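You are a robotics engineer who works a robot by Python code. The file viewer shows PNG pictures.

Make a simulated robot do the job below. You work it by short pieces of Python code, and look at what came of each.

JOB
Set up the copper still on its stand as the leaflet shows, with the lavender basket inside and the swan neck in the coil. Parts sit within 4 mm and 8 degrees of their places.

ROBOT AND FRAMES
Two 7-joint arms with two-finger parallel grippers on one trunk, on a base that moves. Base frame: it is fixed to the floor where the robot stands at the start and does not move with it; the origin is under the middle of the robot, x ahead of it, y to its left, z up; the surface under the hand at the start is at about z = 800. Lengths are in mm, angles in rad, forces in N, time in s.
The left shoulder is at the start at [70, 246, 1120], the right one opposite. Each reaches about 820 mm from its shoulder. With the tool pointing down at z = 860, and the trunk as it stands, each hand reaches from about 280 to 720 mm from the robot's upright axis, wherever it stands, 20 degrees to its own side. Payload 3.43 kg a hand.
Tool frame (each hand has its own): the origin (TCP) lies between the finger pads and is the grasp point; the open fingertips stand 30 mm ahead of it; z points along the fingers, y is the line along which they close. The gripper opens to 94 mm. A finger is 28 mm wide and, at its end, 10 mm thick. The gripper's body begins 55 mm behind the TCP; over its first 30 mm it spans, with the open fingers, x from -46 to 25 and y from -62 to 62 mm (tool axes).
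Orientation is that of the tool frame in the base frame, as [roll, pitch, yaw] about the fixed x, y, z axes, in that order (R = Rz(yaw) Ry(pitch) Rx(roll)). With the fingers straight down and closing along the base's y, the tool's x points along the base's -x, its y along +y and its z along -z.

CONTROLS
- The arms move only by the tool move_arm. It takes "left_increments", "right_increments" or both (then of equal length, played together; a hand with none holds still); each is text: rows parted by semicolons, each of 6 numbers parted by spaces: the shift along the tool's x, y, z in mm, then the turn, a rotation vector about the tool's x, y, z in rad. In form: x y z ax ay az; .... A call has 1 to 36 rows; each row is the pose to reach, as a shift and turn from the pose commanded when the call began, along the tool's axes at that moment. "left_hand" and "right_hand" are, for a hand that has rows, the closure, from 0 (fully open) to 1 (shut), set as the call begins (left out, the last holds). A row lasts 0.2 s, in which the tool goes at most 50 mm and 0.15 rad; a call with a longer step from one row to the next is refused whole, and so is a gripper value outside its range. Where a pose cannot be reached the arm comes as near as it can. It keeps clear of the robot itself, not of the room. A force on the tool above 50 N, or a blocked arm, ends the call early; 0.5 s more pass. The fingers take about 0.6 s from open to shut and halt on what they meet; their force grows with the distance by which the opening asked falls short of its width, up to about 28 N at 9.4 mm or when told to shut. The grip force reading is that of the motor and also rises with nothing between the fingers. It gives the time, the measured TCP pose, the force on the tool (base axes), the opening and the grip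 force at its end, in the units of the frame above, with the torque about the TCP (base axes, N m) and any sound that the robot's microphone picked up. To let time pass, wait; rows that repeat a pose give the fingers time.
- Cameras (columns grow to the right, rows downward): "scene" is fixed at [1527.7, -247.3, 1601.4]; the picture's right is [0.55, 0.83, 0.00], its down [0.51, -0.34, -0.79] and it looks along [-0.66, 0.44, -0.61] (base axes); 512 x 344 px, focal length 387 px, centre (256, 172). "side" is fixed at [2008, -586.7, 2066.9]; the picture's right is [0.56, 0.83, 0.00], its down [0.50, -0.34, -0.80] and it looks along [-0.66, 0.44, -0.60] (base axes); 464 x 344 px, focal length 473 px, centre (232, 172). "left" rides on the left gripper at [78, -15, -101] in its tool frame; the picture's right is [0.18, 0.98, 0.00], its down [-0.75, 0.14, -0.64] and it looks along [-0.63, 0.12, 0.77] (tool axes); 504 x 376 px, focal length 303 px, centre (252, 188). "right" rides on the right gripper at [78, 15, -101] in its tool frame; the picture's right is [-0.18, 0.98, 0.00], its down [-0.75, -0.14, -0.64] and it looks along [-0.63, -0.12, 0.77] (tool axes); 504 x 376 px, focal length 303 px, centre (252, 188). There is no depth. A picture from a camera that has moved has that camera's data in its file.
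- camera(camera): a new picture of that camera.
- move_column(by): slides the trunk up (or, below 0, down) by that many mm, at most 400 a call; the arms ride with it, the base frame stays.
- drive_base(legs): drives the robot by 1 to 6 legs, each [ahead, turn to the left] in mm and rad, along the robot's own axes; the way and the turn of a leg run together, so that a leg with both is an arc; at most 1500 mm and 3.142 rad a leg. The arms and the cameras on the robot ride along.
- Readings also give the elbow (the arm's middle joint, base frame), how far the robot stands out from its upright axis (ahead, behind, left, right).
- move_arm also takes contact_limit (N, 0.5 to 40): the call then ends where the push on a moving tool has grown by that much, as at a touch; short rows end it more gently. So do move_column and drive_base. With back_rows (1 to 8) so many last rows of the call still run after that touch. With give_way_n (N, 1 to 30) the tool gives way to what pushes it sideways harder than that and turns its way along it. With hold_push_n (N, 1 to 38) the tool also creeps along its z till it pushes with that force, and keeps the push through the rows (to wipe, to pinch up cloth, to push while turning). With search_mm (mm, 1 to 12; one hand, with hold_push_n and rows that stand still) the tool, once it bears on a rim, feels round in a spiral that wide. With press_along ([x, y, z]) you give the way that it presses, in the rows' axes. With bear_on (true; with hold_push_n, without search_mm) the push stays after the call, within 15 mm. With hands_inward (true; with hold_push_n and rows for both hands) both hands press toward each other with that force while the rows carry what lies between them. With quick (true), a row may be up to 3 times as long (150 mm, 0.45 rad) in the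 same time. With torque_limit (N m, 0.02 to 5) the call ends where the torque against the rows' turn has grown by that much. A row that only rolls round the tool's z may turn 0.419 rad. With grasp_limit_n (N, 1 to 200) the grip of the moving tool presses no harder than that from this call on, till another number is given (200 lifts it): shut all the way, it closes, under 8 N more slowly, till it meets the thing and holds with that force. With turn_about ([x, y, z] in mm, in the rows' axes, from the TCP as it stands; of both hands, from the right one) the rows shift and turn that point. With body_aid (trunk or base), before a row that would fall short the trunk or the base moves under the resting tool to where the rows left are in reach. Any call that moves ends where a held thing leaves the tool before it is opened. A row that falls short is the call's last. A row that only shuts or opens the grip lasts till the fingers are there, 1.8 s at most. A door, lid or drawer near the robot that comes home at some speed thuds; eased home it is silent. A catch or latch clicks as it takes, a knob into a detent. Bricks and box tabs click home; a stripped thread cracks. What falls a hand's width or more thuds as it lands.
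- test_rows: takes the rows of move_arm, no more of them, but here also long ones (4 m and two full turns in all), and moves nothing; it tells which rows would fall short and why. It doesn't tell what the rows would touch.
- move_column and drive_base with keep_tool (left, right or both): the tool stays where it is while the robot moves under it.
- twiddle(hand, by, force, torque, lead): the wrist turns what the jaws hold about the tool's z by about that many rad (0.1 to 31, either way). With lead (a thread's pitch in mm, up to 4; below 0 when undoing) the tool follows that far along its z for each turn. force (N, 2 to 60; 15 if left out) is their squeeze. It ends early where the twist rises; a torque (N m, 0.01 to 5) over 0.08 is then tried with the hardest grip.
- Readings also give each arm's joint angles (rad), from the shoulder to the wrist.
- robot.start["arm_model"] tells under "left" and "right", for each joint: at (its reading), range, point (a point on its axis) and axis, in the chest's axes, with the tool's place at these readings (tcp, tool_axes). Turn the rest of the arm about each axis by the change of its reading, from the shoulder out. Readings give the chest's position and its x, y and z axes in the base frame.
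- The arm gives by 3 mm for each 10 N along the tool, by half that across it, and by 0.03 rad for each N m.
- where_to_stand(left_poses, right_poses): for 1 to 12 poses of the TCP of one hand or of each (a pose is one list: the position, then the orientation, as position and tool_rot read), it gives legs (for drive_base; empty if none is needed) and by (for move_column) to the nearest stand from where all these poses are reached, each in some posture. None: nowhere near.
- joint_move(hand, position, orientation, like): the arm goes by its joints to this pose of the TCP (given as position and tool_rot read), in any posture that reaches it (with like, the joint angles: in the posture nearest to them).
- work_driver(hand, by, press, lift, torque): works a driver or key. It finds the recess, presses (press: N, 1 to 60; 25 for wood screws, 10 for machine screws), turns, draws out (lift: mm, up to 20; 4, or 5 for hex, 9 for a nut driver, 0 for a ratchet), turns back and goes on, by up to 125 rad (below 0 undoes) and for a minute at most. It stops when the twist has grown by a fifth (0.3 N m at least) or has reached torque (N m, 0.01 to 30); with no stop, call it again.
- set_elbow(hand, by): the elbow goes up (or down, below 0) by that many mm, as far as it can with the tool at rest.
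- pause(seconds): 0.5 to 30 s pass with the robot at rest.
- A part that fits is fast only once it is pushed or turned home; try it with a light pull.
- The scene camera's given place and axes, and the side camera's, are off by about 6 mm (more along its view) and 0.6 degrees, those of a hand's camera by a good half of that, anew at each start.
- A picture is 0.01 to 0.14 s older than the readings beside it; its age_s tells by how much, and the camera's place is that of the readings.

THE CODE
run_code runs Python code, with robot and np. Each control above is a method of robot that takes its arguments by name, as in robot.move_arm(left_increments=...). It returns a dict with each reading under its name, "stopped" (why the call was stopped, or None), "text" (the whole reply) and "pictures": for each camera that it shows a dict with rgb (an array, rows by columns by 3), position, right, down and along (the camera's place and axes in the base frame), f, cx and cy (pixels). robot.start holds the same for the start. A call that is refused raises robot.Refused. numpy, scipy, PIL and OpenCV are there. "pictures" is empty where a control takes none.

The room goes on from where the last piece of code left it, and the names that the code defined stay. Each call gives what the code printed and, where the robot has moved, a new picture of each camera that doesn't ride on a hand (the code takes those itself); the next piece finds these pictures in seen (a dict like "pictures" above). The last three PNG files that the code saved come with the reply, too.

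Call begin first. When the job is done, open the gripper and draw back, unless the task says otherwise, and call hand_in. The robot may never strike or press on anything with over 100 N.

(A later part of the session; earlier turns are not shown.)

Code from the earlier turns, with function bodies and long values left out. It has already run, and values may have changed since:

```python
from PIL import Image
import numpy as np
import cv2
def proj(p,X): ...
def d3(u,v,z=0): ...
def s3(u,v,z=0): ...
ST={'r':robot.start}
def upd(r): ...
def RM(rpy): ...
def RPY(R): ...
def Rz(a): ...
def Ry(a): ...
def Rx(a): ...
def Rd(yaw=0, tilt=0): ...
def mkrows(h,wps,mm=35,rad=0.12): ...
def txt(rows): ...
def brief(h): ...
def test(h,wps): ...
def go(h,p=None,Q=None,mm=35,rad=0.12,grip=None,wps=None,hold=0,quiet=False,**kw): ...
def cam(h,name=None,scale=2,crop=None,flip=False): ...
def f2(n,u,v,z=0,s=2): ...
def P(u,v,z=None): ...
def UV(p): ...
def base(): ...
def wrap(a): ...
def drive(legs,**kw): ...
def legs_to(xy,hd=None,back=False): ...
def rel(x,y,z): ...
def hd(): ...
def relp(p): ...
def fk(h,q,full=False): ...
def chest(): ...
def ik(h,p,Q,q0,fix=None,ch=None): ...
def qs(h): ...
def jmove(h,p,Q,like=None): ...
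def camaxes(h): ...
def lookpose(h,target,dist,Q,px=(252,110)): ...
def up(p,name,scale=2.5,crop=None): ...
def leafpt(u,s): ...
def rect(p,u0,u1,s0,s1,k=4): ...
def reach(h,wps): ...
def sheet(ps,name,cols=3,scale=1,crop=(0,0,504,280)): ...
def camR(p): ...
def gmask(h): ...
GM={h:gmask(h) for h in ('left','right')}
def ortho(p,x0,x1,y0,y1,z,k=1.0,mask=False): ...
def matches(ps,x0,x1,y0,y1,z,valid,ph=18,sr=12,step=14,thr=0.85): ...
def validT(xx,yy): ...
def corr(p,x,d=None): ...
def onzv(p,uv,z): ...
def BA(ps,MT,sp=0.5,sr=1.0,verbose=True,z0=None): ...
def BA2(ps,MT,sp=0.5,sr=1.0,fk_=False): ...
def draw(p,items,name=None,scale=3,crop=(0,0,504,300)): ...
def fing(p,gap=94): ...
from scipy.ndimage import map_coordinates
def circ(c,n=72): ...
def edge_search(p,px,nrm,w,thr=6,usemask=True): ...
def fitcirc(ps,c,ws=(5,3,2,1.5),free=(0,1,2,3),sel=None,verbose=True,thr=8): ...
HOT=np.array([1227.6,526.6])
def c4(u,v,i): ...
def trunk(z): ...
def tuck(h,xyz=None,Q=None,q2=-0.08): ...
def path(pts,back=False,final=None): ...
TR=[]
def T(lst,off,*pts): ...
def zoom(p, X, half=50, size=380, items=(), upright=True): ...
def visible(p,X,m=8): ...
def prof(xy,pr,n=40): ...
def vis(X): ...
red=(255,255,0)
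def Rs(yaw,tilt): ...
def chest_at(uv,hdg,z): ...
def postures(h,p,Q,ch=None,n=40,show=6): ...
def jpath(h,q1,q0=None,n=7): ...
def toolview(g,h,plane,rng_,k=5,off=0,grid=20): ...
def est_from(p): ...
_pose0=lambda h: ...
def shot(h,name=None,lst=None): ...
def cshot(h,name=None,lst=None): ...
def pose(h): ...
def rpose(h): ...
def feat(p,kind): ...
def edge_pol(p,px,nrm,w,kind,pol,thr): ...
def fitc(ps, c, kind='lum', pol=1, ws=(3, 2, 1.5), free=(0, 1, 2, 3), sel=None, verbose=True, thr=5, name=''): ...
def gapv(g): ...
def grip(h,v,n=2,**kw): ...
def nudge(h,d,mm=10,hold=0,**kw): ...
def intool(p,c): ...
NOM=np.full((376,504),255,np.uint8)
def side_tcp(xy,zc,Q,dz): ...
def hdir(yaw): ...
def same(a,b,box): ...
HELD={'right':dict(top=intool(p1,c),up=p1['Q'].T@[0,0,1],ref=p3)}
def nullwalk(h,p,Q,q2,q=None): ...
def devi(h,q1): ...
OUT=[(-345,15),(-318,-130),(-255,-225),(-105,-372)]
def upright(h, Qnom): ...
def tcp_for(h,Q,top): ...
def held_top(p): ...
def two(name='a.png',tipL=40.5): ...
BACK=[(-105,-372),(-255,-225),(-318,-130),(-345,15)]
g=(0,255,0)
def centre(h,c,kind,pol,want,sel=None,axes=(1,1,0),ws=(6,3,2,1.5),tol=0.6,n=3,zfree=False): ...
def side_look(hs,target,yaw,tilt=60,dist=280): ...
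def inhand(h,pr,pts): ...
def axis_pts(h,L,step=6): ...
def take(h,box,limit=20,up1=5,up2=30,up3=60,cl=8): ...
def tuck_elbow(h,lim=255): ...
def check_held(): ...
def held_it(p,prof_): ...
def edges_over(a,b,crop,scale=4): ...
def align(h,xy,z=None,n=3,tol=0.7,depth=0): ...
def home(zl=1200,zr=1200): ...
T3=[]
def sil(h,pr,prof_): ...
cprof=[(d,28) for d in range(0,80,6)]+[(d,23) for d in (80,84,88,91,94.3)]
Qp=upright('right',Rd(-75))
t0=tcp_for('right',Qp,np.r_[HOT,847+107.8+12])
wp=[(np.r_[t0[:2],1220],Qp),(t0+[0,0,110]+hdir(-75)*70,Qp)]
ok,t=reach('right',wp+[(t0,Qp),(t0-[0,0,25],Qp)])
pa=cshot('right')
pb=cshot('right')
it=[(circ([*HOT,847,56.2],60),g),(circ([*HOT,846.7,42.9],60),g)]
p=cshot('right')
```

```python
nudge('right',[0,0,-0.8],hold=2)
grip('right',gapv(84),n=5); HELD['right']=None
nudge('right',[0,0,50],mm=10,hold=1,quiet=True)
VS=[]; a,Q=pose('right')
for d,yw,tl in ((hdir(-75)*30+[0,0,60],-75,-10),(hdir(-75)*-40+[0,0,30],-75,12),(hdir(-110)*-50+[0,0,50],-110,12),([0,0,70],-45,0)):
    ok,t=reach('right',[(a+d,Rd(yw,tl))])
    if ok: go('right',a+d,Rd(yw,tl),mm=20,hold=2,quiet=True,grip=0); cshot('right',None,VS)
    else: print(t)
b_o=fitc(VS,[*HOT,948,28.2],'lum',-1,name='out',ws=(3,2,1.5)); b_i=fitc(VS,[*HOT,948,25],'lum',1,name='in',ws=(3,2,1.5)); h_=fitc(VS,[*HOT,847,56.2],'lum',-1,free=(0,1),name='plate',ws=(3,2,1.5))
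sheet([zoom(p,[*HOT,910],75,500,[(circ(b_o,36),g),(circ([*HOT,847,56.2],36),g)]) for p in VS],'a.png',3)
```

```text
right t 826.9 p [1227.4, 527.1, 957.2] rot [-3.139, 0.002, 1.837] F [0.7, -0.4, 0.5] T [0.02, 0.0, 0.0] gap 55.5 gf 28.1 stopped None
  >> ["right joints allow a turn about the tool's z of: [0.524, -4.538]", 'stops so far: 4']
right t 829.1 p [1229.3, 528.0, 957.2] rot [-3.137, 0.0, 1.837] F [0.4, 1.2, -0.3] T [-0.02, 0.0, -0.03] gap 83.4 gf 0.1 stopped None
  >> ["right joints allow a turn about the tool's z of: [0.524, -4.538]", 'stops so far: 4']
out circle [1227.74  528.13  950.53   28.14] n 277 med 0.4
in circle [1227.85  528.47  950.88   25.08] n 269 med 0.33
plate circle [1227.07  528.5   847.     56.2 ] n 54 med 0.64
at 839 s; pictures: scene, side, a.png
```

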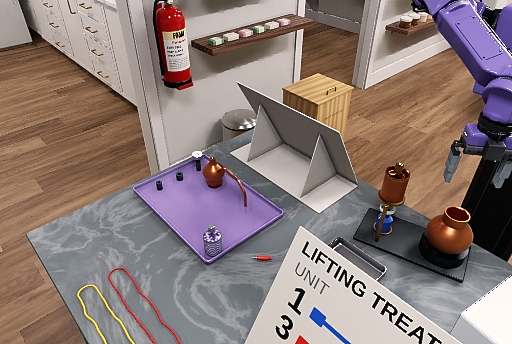

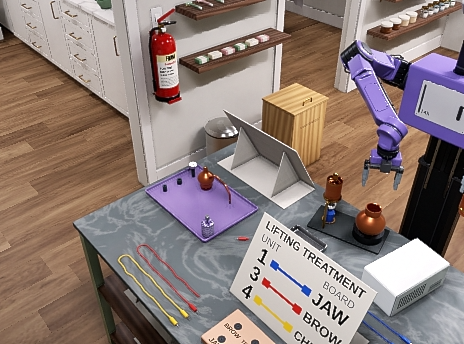

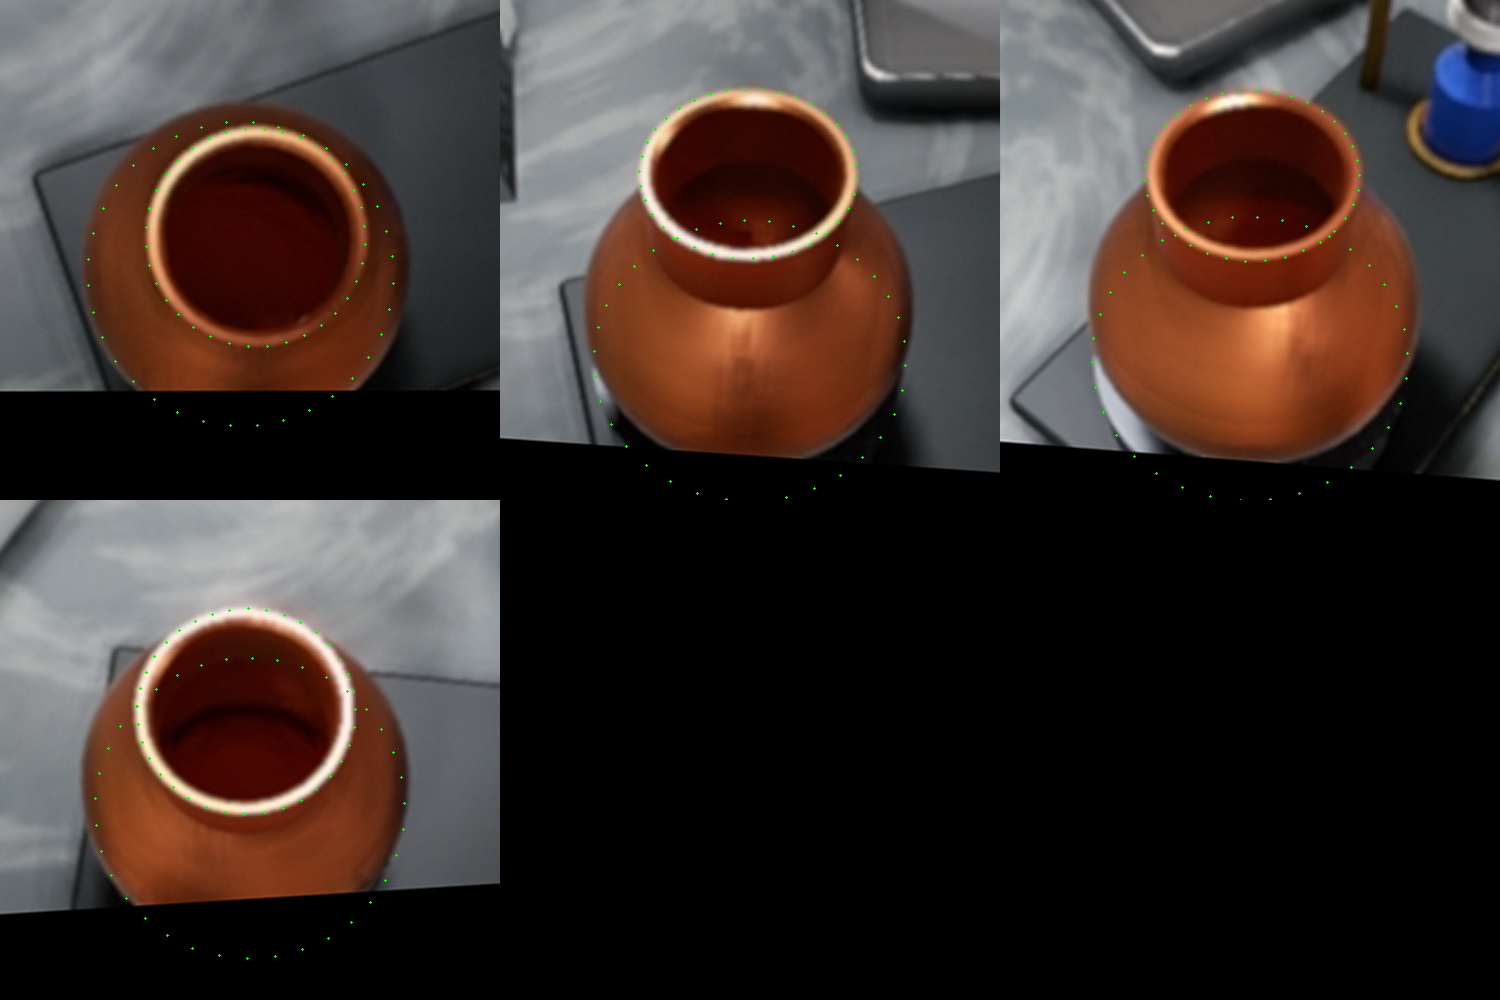

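```python
Qo=Rd(-15,22); po=rel(440,-210,1110)
wp=[(np.r_[pose('right')[0][:2],1130],Rd(-45)),(po+[0,0,20],Qo),(po,Qo)]
ok,t=reach('right',wp); print(t,UV(po))
if ok:
    go('right',wps=wp,mm=25); print(ST['r']['right_elbow'],UV(ST['r']['right_elbow']))
    BX=np.array([1227.7,527.4]); Qp=upright('left',Rd(-100)); t0=tcp_for('left',Qp,np.r_[BX,948.5+94.3+10])
    wp=[(np.r_[t0[:2],1170]+hdir(-100)*30,Qp),(t0+[0,0,40]+hdir(-100)*30,Qp)]; ok2,t=reach('left',wp+[(t0,Qp),(t0-[0,0,30],Qp)]); print(t)
if ok and ok2:
    go('left',wps=wp,mm=20,hold=2); pa=cshot('left'); pa['mask']=NOM
    go('left',t0,Qp,mm=10,hold=2); print(qs('left'),ST['r']['left_elbow'])
    p=cshot('left'); pr=cshot('right'); p['mask']=NOM; pr['mask']=NOM; pr['other']=(p['tcp'],p['Q']); print(held_top(p))
    it=[(circ([*BX,948.5,28.2],48),g)]
    sheet([zoom(pa,np.r_[BX,960],55,500,it),zoom(p,np.r_[BX,960],55,500,it+held_it(p,[(79.8,28)])),zoom(pr,np.r_[BX,965],55,500,it+[(sil('left',pr,cprof),red)])],'a.png',3)
```

```text
every row is in reach [593.92  60.23]
right t 841.8 p [1006.6, 545.3, 1110.0] rot [-3.141, 0.386, 2.879] F [-0.4, -0.2, 0.1] T [0.0, 0.03, 0.0] gap 93.7 gf 0.0 stopped None
  >> ["right joints allow a turn about the tool's z of: [4.712, -3.142]", 'stops so far: 4']
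[663.4, 762.0, 1307.5] [ 285.6  -204.24]
every row is in reach
left t 846.2 p [1221.5, 493.5, 1098.0] rot [3.141, 0.0, 1.394] F [0.1, -0.4, -1.9] T [0.0, -0.01, 0.01] gap 55.4 gf 22.1 stopped None
  >> ["left joints allow a turn about the tool's z of: [4.887, -0.349]", 'stops so far: 4']
left t 847.9 p [1227.6, 531.0, 1058.5] rot [3.141, 0.002, 1.394] F [0.6, -0.2, -2.6] T [-0.02, 0.03, 0.01] gap 55.4 gf 21.5 stopped None
  >> ["left joints allow a turn about the tool's z of: [5.061, -0.175]", 'stops so far: 4']
[ 2.44 -0.22  0.51  1.59  0.04 -0.99  0.61] [1357.5, 769.4, 1448.8]
[1227.22  531.88 1052.92]
at 848 s; pictures: scene, side, a.png
```

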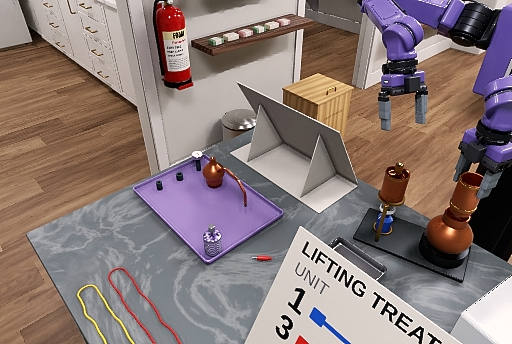

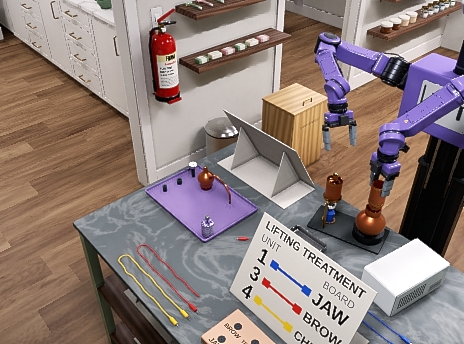

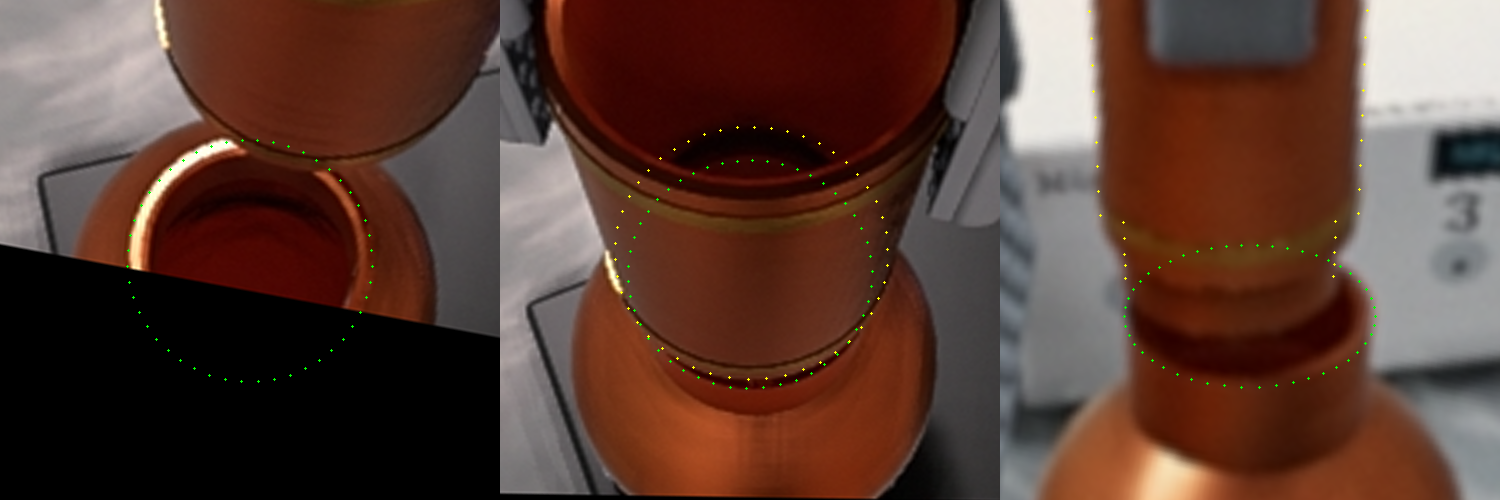

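```python
p=align('left',BX,948.5+94.3+4,depth=94,n=4)
def obs_col():
    p=cshot('left'); pr=cshot('right'); p['mask']=NOM; pr['mask']=NOM; pr['other']=(p['tcp'],p['Q']); print(held_top(p))
    it=[(circ([*BX,948.5,28.2],48),g)]
    sheet([zoom(p,np.r_[BX,960],45,500,it+held_it(p,[(79.8,28)])),zoom(pr,np.r_[BX,955],40,500,it+[(sil('left',pr,cprof),red)]),zoom(pr,np.r_[BX,955],40,500)],'a.png',3)
obs_col()
```

```text
off [ 0.38 -4.61 -6.12]
off [-0.57  1.86  0.15]
off [-0.21  0.91 -1.43]
off [ 0.1 -1.   0.3]
[1227.04  527.95 1045.7 ]
at 852 s; pictures: scene, side, a.png
```

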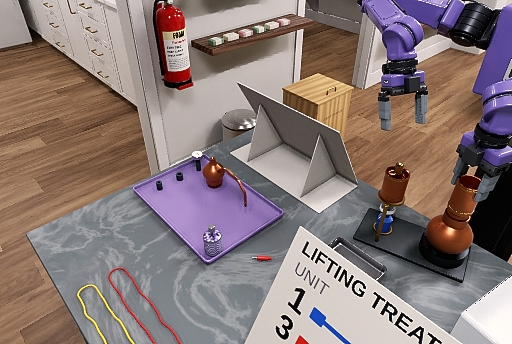

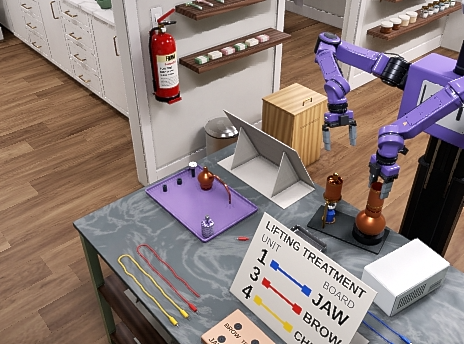

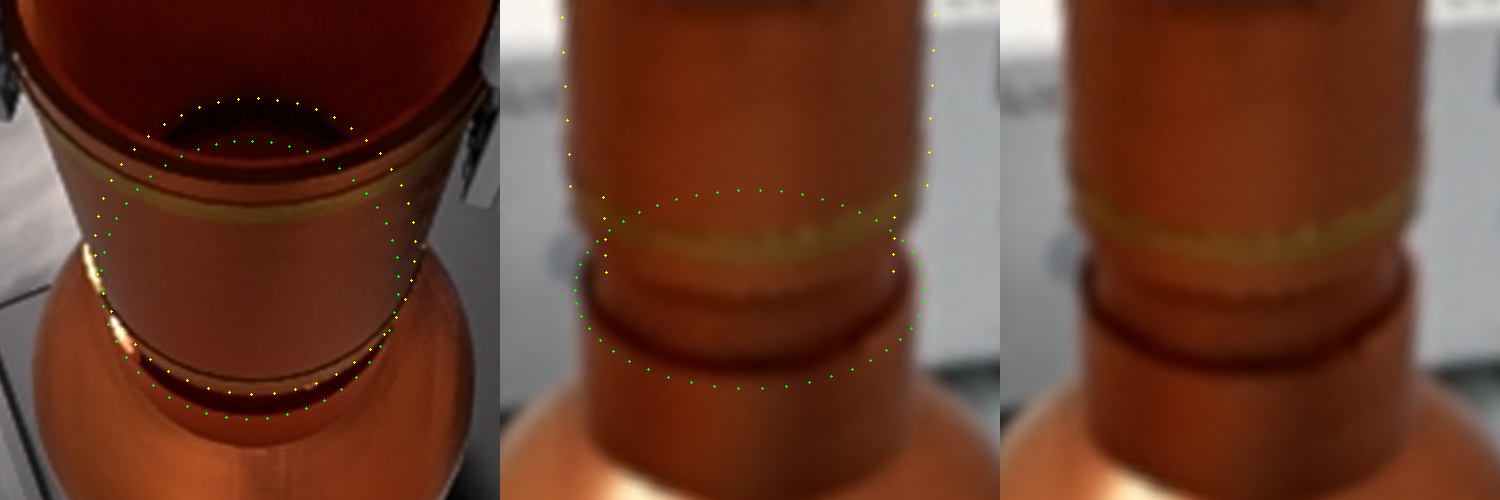

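```python
r=nudge('left',[0.6,-0.3,-23],mm=1.0,contact_limit=4); obs_col()
```

```text
left t 856.6 p [1227.3, 527.5, 1036.3] rot [-3.14, 0.007, 1.394] F [0.0, 0.4, -2.1] T [-0.01, 0.03, -0.02] gap 55.4 gf 21.9 stopped stopped in row 21 (left hand): the force on the tool changed by as much as was asked; the commanded pose now lies on the row's line, as far along as the tool got
  >> ["left joints allow a turn about the tool's z of: [4.538, -0.175]", 'stops so far: 4', "stopped in row 21 (left hand): the force on the tool changed by as much as was asked; the commanded pose now lies on the row's line, as far along as the tool got"]
[1227.15  528.19 1029.82]
at 857 s; pictures: scene, side, a.png
```

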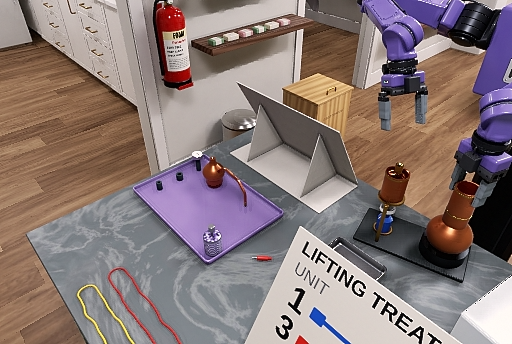

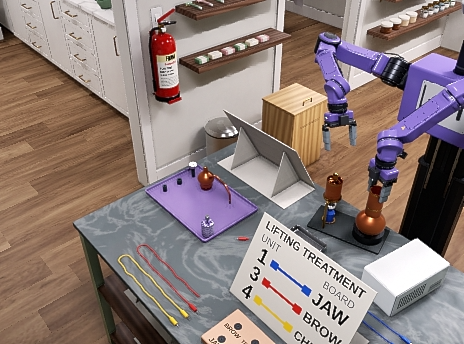

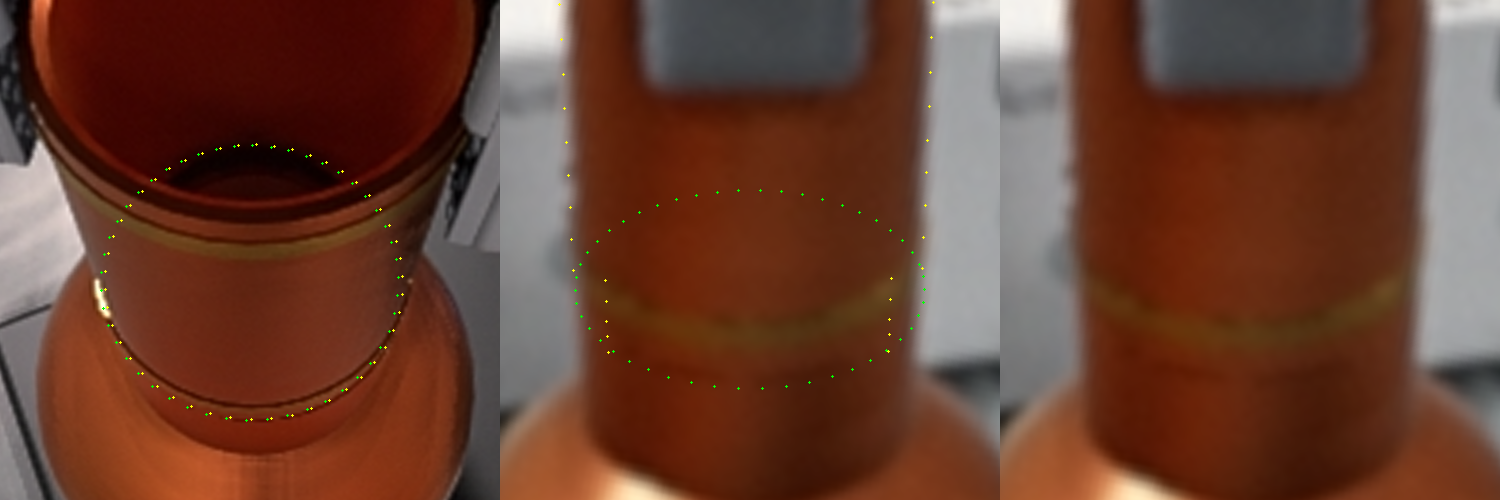

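```python
grip('left',gapv(82),n=5); HELD['left']=None
nudge('left',[0,0,50],mm=10,hold=1,quiet=True)
VS=[]; a,Q=pose('left')
for d,yw,tl in ((hdir(-100)*40+[0,0,70],-100,-10),(hdir(-100)*-40+[0,0,30],-100,14),(hdir(-140)*-50+[0,0,40],-140,14),(hdir(-70)*-20+[0,0,50],-70,5)):
    ok,t=reach('left',[(a+d,Rd(yw,tl))])
    if ok: go('left',a+d,Rd(yw,tl),mm=20,hold=2,quiet=True,grip=0); cshot('left',None,VS)
    else: print(t)
k_o=fitc(VS,[*BX,1029.5,28.2],'warm',-1,sel='far',name='out',ws=(3,2,1.5)); k_i=fitc(VS,[*BX,1029.5,25.5],'lum',1,name='in',ws=(3,2,1.5))
pr=cshot('right')
sheet([zoom(p,[*BX,1000],70,500,[(circ(k_o,36),g)]) for p in VS]+[zoom(pr,[*BX,940],130,500)],'a.png',3)
```

```text
left t 858.0 p [1227.1, 527.3, 1036.1] rot [-3.14, 0.007, 1.394] F [0.5, 0.4, -0.6] T [-0.01, -0.01, 0.02] gap 82.3 gf 0.1 stopped None
  >> ["left joints allow a turn about the tool's z of: [4.538, -0.175]", 'stops so far: 4']
out circle [1227.2   527.32 1029.77   28.13] n 119 med 0.26
in circle [1227.47  527.   1029.35   25.63] n 229 med 0.35
at 867 s; pictures: scene, side, a.png
```

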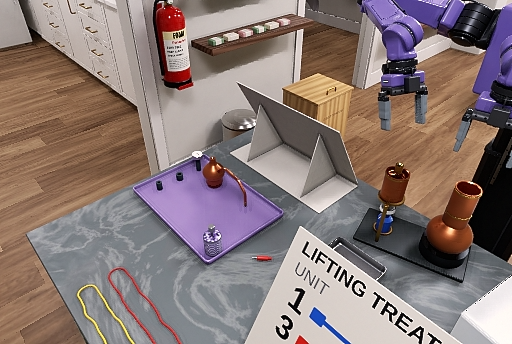

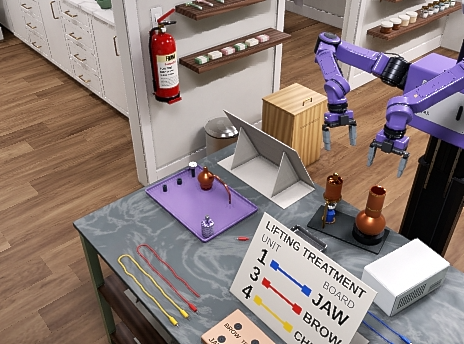

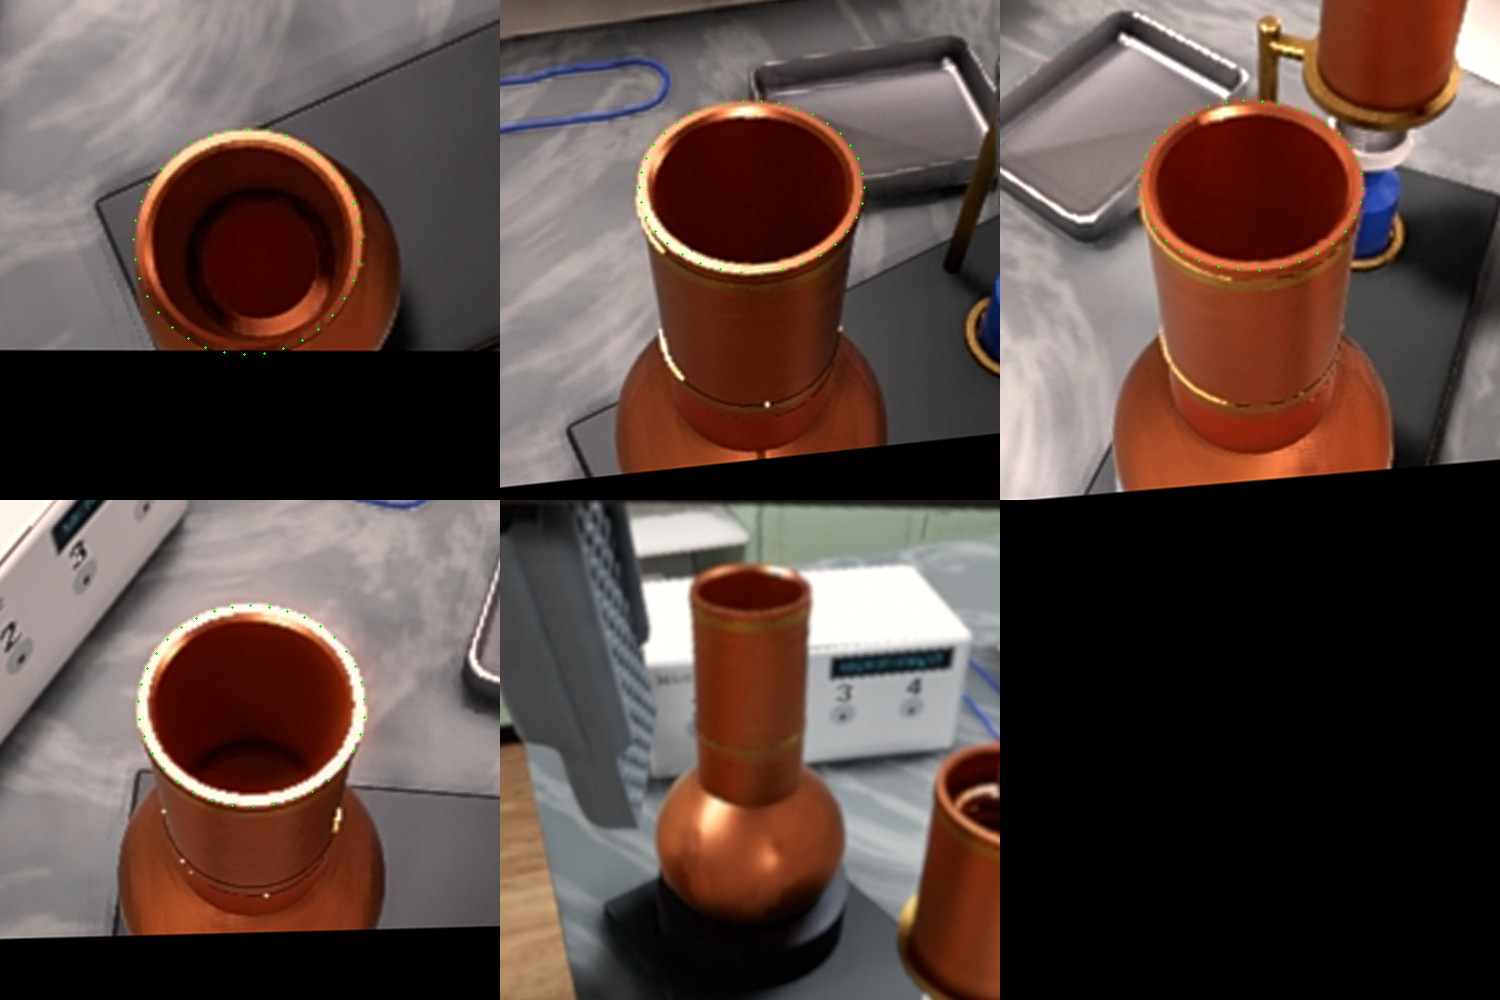

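```python
KT=np.array([1227.3,527.2,1029.5])
led=fitc([VS[0]],[*KT[:2],950,19.5],'lum',1,free=(2,3),ws=(4,3,2),thr=3)
if home(): path(BACK+[(-335,470)],back=True,final=-25)
```

```text
circle [1227.3   527.2   927.01   19.51] n 26 med 0.14
chest [1145.2, 1011.1, 1250.7]
left [ 2.72  0.24  0.42  1.71 -0.03 -1.36  0.87] [ 2.82 -0.08  0.16  1.71  0.39 -1.3   0.52] (np.float64(6.437959867875478), np.float64(1.6775155045694266))
left t 874.6 p [1388.6, 546.8, 1201.3] rot [-3.139, -0.002, 1.733] F [0.3, 0.2, -1.0] T [0.03, 0.0, -0.02] gap 93.8 gf 0.1 stopped None
  >> ['stops so far: 4']
[2.815, -0.063, 0.169, 1.709, 0.37, -1.297, 0.541] [ 193.8   228.26 1515.4 ] [555.0, 272.0, 309.0, 468.0]
left elbow [ 193.8   228.26 1515.4 ] [555.0, 272.0, 309.0, 468.0]
right elbow [ 208.67 -297.09 1500.9 ] [560.0, 272.0, 309.0, 369.0]
base [1148.6 1009.4] uv [ 800.51 -381.7 ] hd 8.3 out [560.0, 272.0, 309.0, 370.0] stopped None ['stops so far: 4']
base [243.8 871.5] uv [-114.67 -371.07] hd 8.9 out [558.0, 272.0, 309.0, 369.0] stopped None ['stops so far: 4']
base [241.8 873. ] uv [-116.44 -372.83] hd 53.3 out [560.0, 272.0, 309.0, 370.0] stopped None ['stops so far: 4']
base [129.4 711.3] uv [-250.26 -228.35] hd 54.8 out [562.0, 272.0, 309.0, 369.0] stopped None ['stops so far: 4']
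base [ 72.9 599.9] uv [-321.71 -125.9 ] hd 63.1 out [561.0, 272.0, 309.0, 369.0] stopped None ['stops so far: 4']
base [ 68.3 458.4] uv [-345.96   13.58] hd 88.5 out [558.0, 272.0, 309.0, 369.0] stopped None ['stops so far: 4']
base [144.7   8.6] uv [-332.9   469.64] hd -25.6 out [560.0, 272.0, 309.0, 368.0] stopped None ['stops so far: 4']
at 905 s; pictures: scene, side
```

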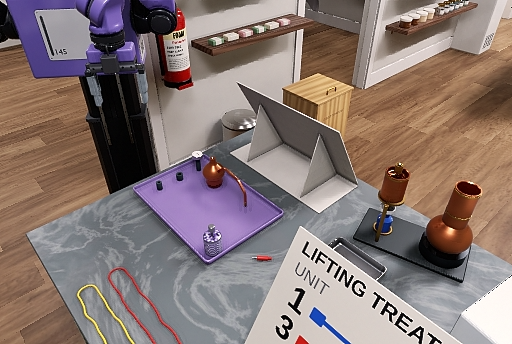

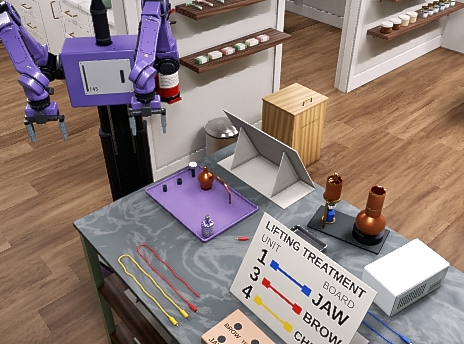

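```python
trunk(1200)
go('right',rel(480,-280,1170),Rd(hd()),quiet=True)
T4=[]
HM=np.array([641.5,175.7])
for tgt,dist,yaw,tilt in [(P(255,372,860),330,75,25),(P(255,372,860),300,50,30),(P(255,372,860),300,95,10),(P(255,372,860),280,8,-25),(P(200,372,860),230,20,10),(P(404,543,860),220,0,-15),(P(404,543,860),240,-20,25),(P(404,543,860),240,45,20)]:
    Q=Rd(yaw,tilt); pp=lookpose('left',tgt,dist,Q,(252,105)); pp[2]=max(pp[2],955)
    a0=pose('left')[0]; wp=[(np.r_[a0[:2],max(a0[2],990)],None),(np.r_[pp[:2],max(pp[2],990)],Q),(pp,Q)]; ok,t=reach('left',wp)
    if ok: go('left',wps=wp,quiet=True,hold=2,mm=30); cshot('left',None,T4)
    print(UV(pp),pp[2].round(),ok or t[:150],UV(ST['r']['left_elbow']),ST['r']['left_elbow'][2])
    if ST['r']['left_elbow'][2]<1270: upd(robot.set_elbow(hand='left',by=100))
sheet(T4,'a.png')
```

```text
chest [143.7, 9.6, 1200.6]
[211.69 501.68] 1016.0 True [-28.85 449.56] 1422.7
[167.69 462.04] 987.0 True [-52.76 439.33] 1440.4
[259.59 446.65] 1022.0 True [ 36.25 346.32] 1424.5
[286.62 378.95] 1015.0 True [108.2  213.03] 1321.1
[166.4  382.31] 964.0 True [ 27.7  216.06] 1418.0
[417.37 547.23] 959.0 left hand would fall short: row 5, 6 (row 5: the arm is stretched; short by 25.0 mm and 0.052 rad; no clear posture reaches the last pose from here; i [ 27.7  216.06] 1418.0
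[341.88 514.36] 958.0 True [112.97 262.48] 1336.2
[358.81 581.9 ] 963.0 True [102.01 417.36] 1309.6
at 929 s; pictures: scene, side, a.png
```

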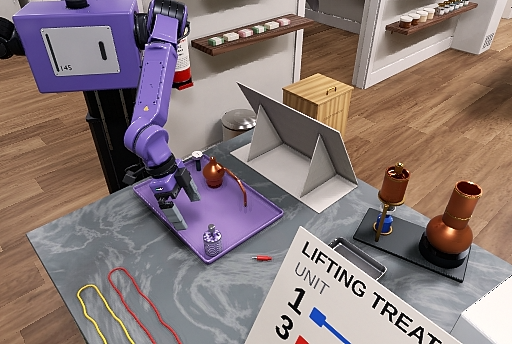

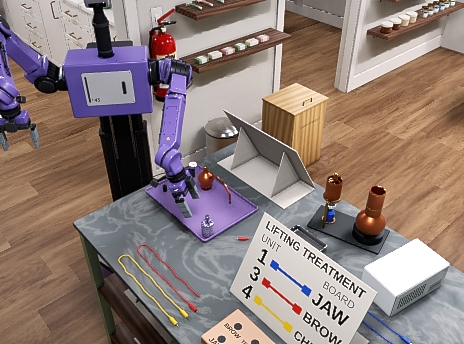

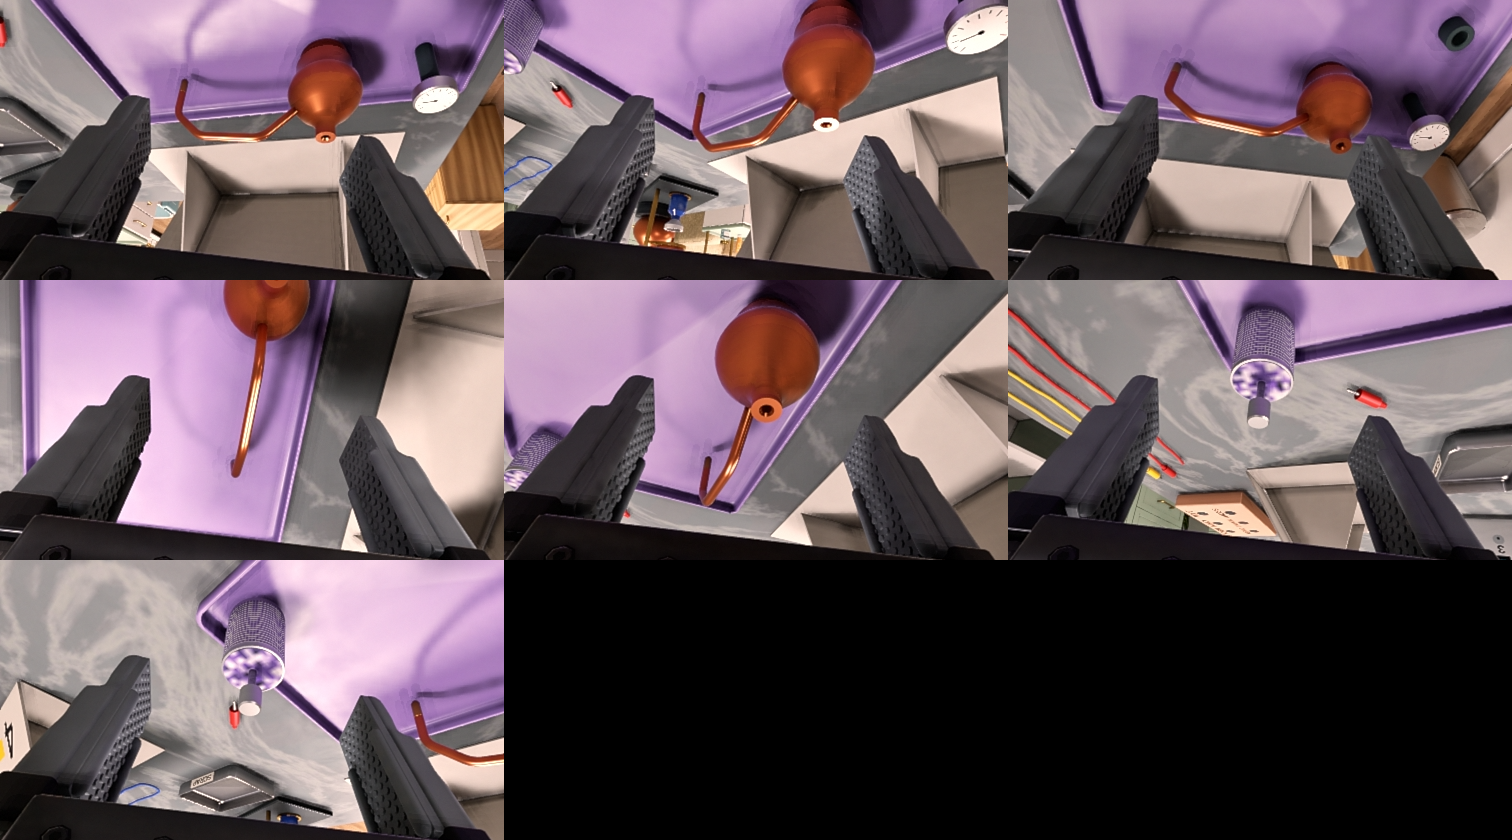

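```python
nudge('left',[0,0,50],mm=25,quiet=True)
hv=[T4[0],T4[1],T4[2],T4[4],T3[6],TR[0],TR[1],TR[4],TR[6]]
HT=fitc(hv,[641.3,175.9,907,7.6],'green',-1,name='collar',ws=(3,2,1.5)); hh=fitc(hv,[*HT[:3],3.5],'lum',1,name='hole',ws=(2,1.5))
bv=[T4[5],T4[6],TR[9],TR[12],TR[13],TR[16]]
KN=fitc(bv,[885.5,39.2,896,7.2],'green',-1,name='knob',ws=(3,2,1.5),sel='far'); BR=fitc(bv,[*KN[:2],859,21.5],'green',-1,name='rim',ws=(3,2,1.5),sel='far')
tip=T(T4,0,(184,81),(699,94),(1175,65),(708,458),(415,703))
def plane_view(p,o,e1,rs,zs,k=5):
    ss,zz=np.meshgrid(np.arange(*rs,1/k),np.arange(zs[1],zs[0],-1/k)); X=np.array([o[0],o[1],0])+ss[...,None]*e1+zz[...,None]*np.array([0,0,1.])
    px=proj(p,X.reshape(-1,3)).reshape(ss.shape+(2,)).astype(np.float32); im=cv2.remap(np.asarray(p['rgb']).astype(np.uint8),px[...,0]-.5,px[...,1]-.5,cv2.INTER_CUBIC)
    for s in range(int(np.ceil(rs[0]/20))*20,rs[1],20):
        for z in range(int(np.ceil(zs[0]/20))*20,zs[1],20): cv2.circle(im,(int((s-rs[0])*k),int((zs[1]-z)*k)),2,(0,255,0),-1)
        cv2.putText(im,str(s),(int((s-rs[0])*k)-8,12),0,0.4,(0,0,0))
    for z in range(int(np.ceil(zs[0]/20))*20,zs[1],20): cv2.putText(im,str(z),(0,int((zs[1]-z)*k)+4),0,0.4,(0,0,0))
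    return im
e1=np.r_[tip[:2]-HT[:2],0]; print(np.linalg.norm(e1),np.degrees(np.arctan2(e1[1],e1[0]))); e1/=np.linalg.norm(e1)
Image.fromarray(np.vstack([plane_view(T4[i],HT,e1,(-50,180),(790,925),5) for i in (0,1)])).save('a.png')
sheet([zoom(p,[*KN[:2],855],55,500,[(circ(KN,20),g),(circ(BR,30),g),(circ([*KN[:2],805,BR[3]],30),g),(circ([*KN[:2],882,KN[3]],20),g)]) for p in (T4[5],T4[6],T3[4])],'b.png',3)
```

```text
collar circle [642.24 176.49 905.41   9.29] n 509 med 0.43
hole circle [642.09 176.6  905.39   4.16] n 591 med 0.38
knob circle [885.44  39.08 896.59   7.11] n 215 med 0.33
rim circle [885.64  38.74 859.61  23.9 ] n 195 med 0.43
[797.59 194.5  815.15] [339.51 376.41] 2.4
156.39535736191397 6.615264726002733
at 930 s; pictures: scene, side, a.png, b.png
```

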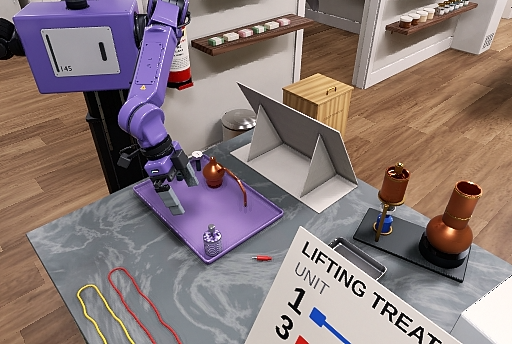

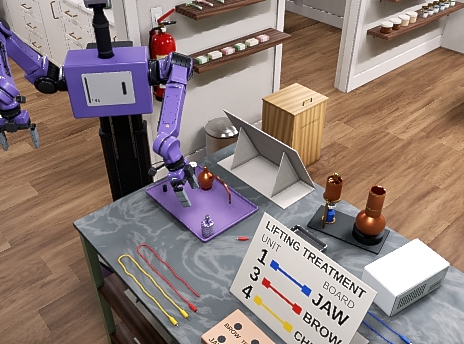

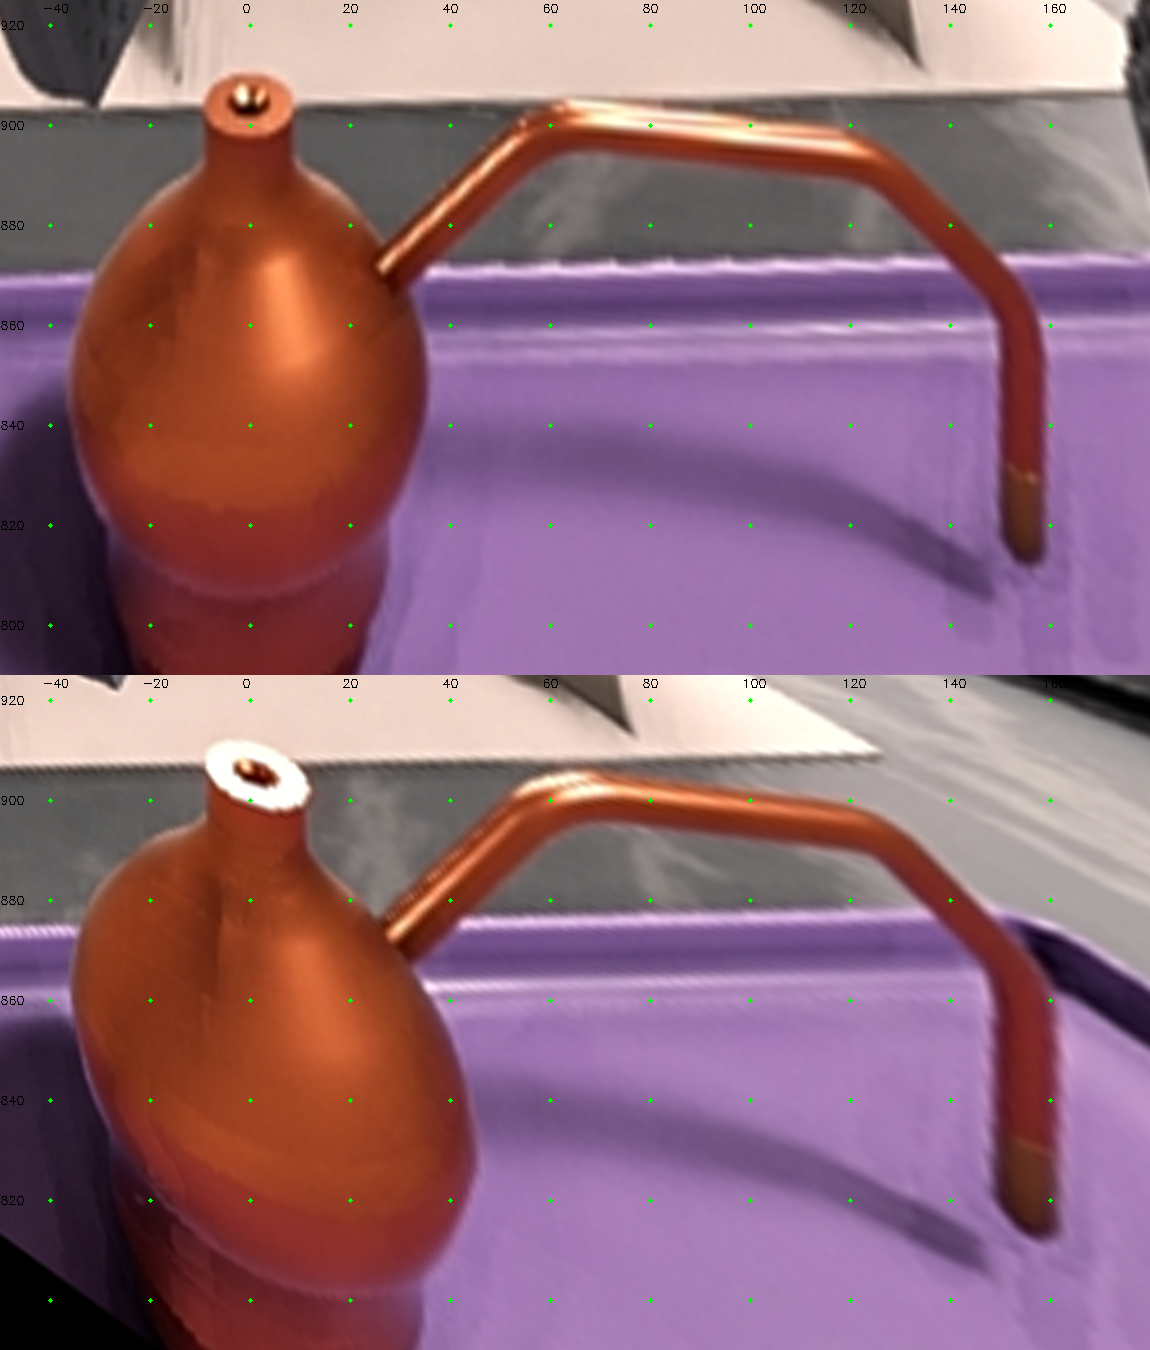

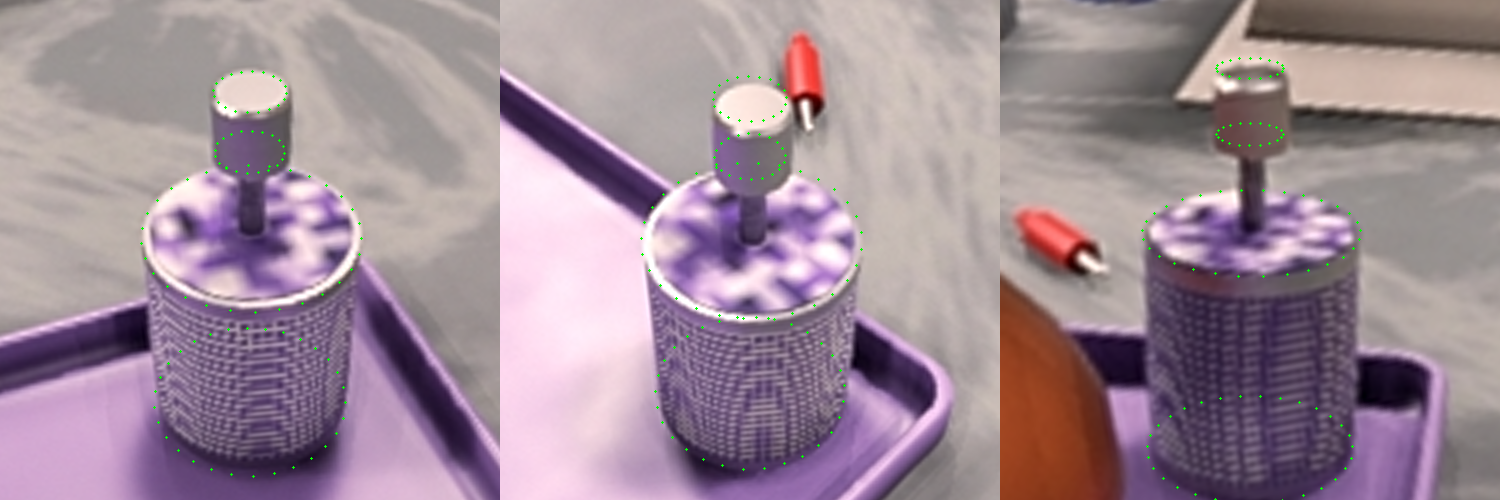

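```python
HX=np.array([642.2,176.5])
def carve(ps,xy,zs,rmax=45):
    # largest radius whose circle stays on copper pixels in all views
    out=[]
    for z in zs:
        best=rmax
        for p in ps:
            f=feat(p,'warm'); r_=None
            for r in np.arange(3,rmax,0.25):
                px=proj(p,circ([*xy,z,r],72)); ok=(px[:,0]>1)&(px[:,0]<503)&(px[:,1]>1)&(px[:,1]<300)
                ok&=GM['left'][np.clip(px[:,1].astype(int),0,375),np.clip(px[:,0].astype(int),0,503)]>0
                v=map_coordinates(f,[px[ok,1]-.5,px[ok,0]-.5],order=1)
                if ok.sum()>20 and (v<25).sum()>=4: r_=r; break
            if r_: best=min(best,r_)
        out.append(best)
    return out
zs=np.arange(806,896,4); print(list(zip(zs.tolist(),np.round(carve([T3[5],TR[3],T4[0],T4[1],T4[4]],HX,zs),1).tolist())))
hp=[(805,23.2),(819.5,27.5),(832,27.5),(845,34.5),(853,35.3),(862,33.5),(875,25),(892,9.3),(905.4,9.3)]
def side_pts(p,xy,pr):
    e=np.cross([0,0,1.],np.r_[xy,0]-p['position']); e/=np.linalg.norm(e); return np.array([np.r_[xy,z]+s*r*e for z,r in pr for s in(-1,1)])
sheet([zoom(p,[*HX,855],62,500,[(side_pts(p,HX,hp),g)]) for p in (T3[5],TR[3],T4[1])],'a.png',3)
```

```text
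[(806, 14.2), (810, 18.8), (814, 21.2), (818, 22.0), (822, 22.5), (826, 22.5), (830, 24.8), (834, 26.5), (838, 28.5), (842, 30.8), (846, 32.5), (850, 34.0), (854, 34.8), (858, 34.2), (862, 32.5), (866, 30.2), (870, 28.0), (874, 25.2), (878, 21.8), (882, 17.8), (886, 14.2), (890, 11.5), (894, 9.0)]
at 930 s; pictures: a.png
```

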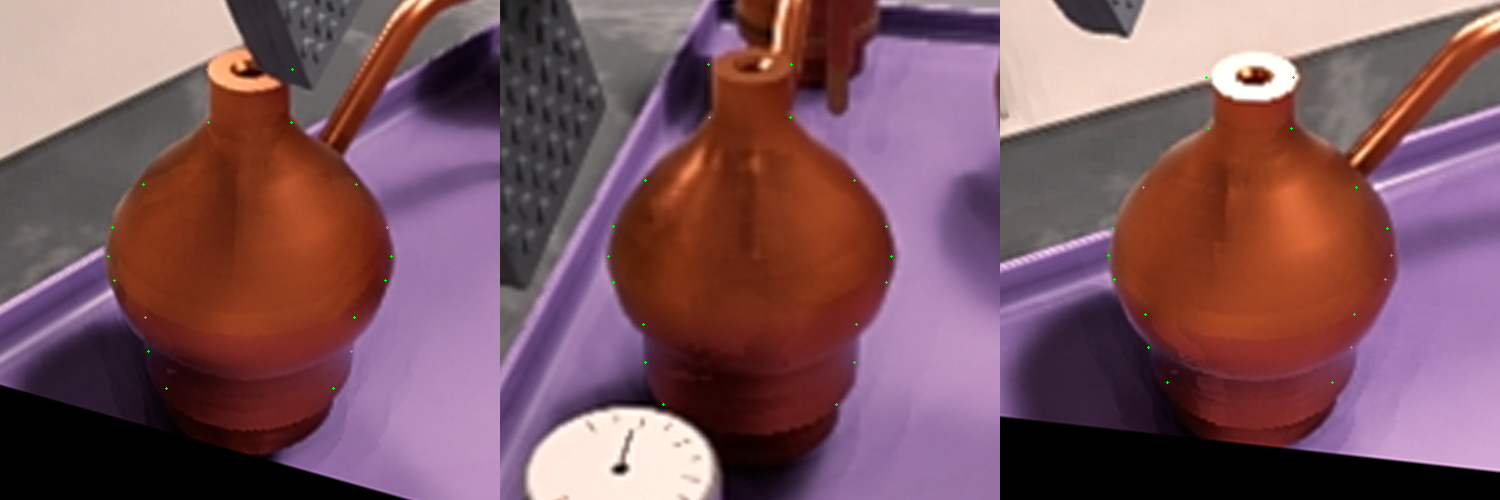

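```python
Qh=Rd(7)
wp=[(np.r_[HX,1010],Qh),(np.r_[HX,930],Qh)]; print(reach('left',wp+[(np.r_[HX,872],Qh)]))
go('left',wps=wp,mm=20,grip=0,hold=2); print(qs('left'),UV(ST['r']['left_elbow']),ST['r']['left_elbow'][2])
p=cshot('left'); p['mask']=NOM; pA=p; c=fitc([p],[*HX,905.4,9.3],'green',-1,free=(0,1),ws=(5,3,2,1.5))
r=go('left',np.r_[(c[:2]+HX)/2,872],Qh,mm=6,contact_limit=4)
p=cshot('left'); p['mask']=NOM; print(p['tcp'])
ndir=hdir(7); neck=np.array([np.r_[HX,0]+s*ndir+[0,0,z] for s,z in [(28,872),(40,882),(50,892),(62,900.5),(90,898),(122,894),(140,877),(154,860),(155,840),(155,817)]])
Image.fromarray(np.hstack([draw(x,[(circ([*HX,905.4,9.3],24),g),(circ([*HX,854.5,35.3],48),g),(neck,g)],None,2.5,(100,20,400,280)) for x in (pA,p)])).save('a.png')
```

```text
(True, 'every row is in reach')
left t 934.5 p [640.7, 176.9, 931.4] rot [3.133, 0.005, -3.018] F [-1.1, 0.6, -0.8] T [-0.02, -0.01, 0.01] gap 93.8 gf 0.2 stopped None
  >> ["left joints allow a turn about the tool's z of: [4.712, -3.491]", 'stops so far: 4']
[ 2.67  0.48 -0.23  2.2  -0.62 -0.53  0.96] [ 51.89 263.79] 1413.0
 circle [643.32 177.04 905.4    9.3 ] n 68 med 0.14
left t 937.4 p [643.4, 178.2, 869.2] rot [3.141, -0.004, -3.018] F [-0.5, -0.8, 0.2] T [0.0, -0.02, 0.03] gap 93.8 gf 0.1 stopped None
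  >> ["left joints allow a turn about the tool's z of: [4.538, -3.491]", 'stops so far: 4']
[643.31 178.05 869.59]
at 937 s; pictures: scene, side, a.png
```

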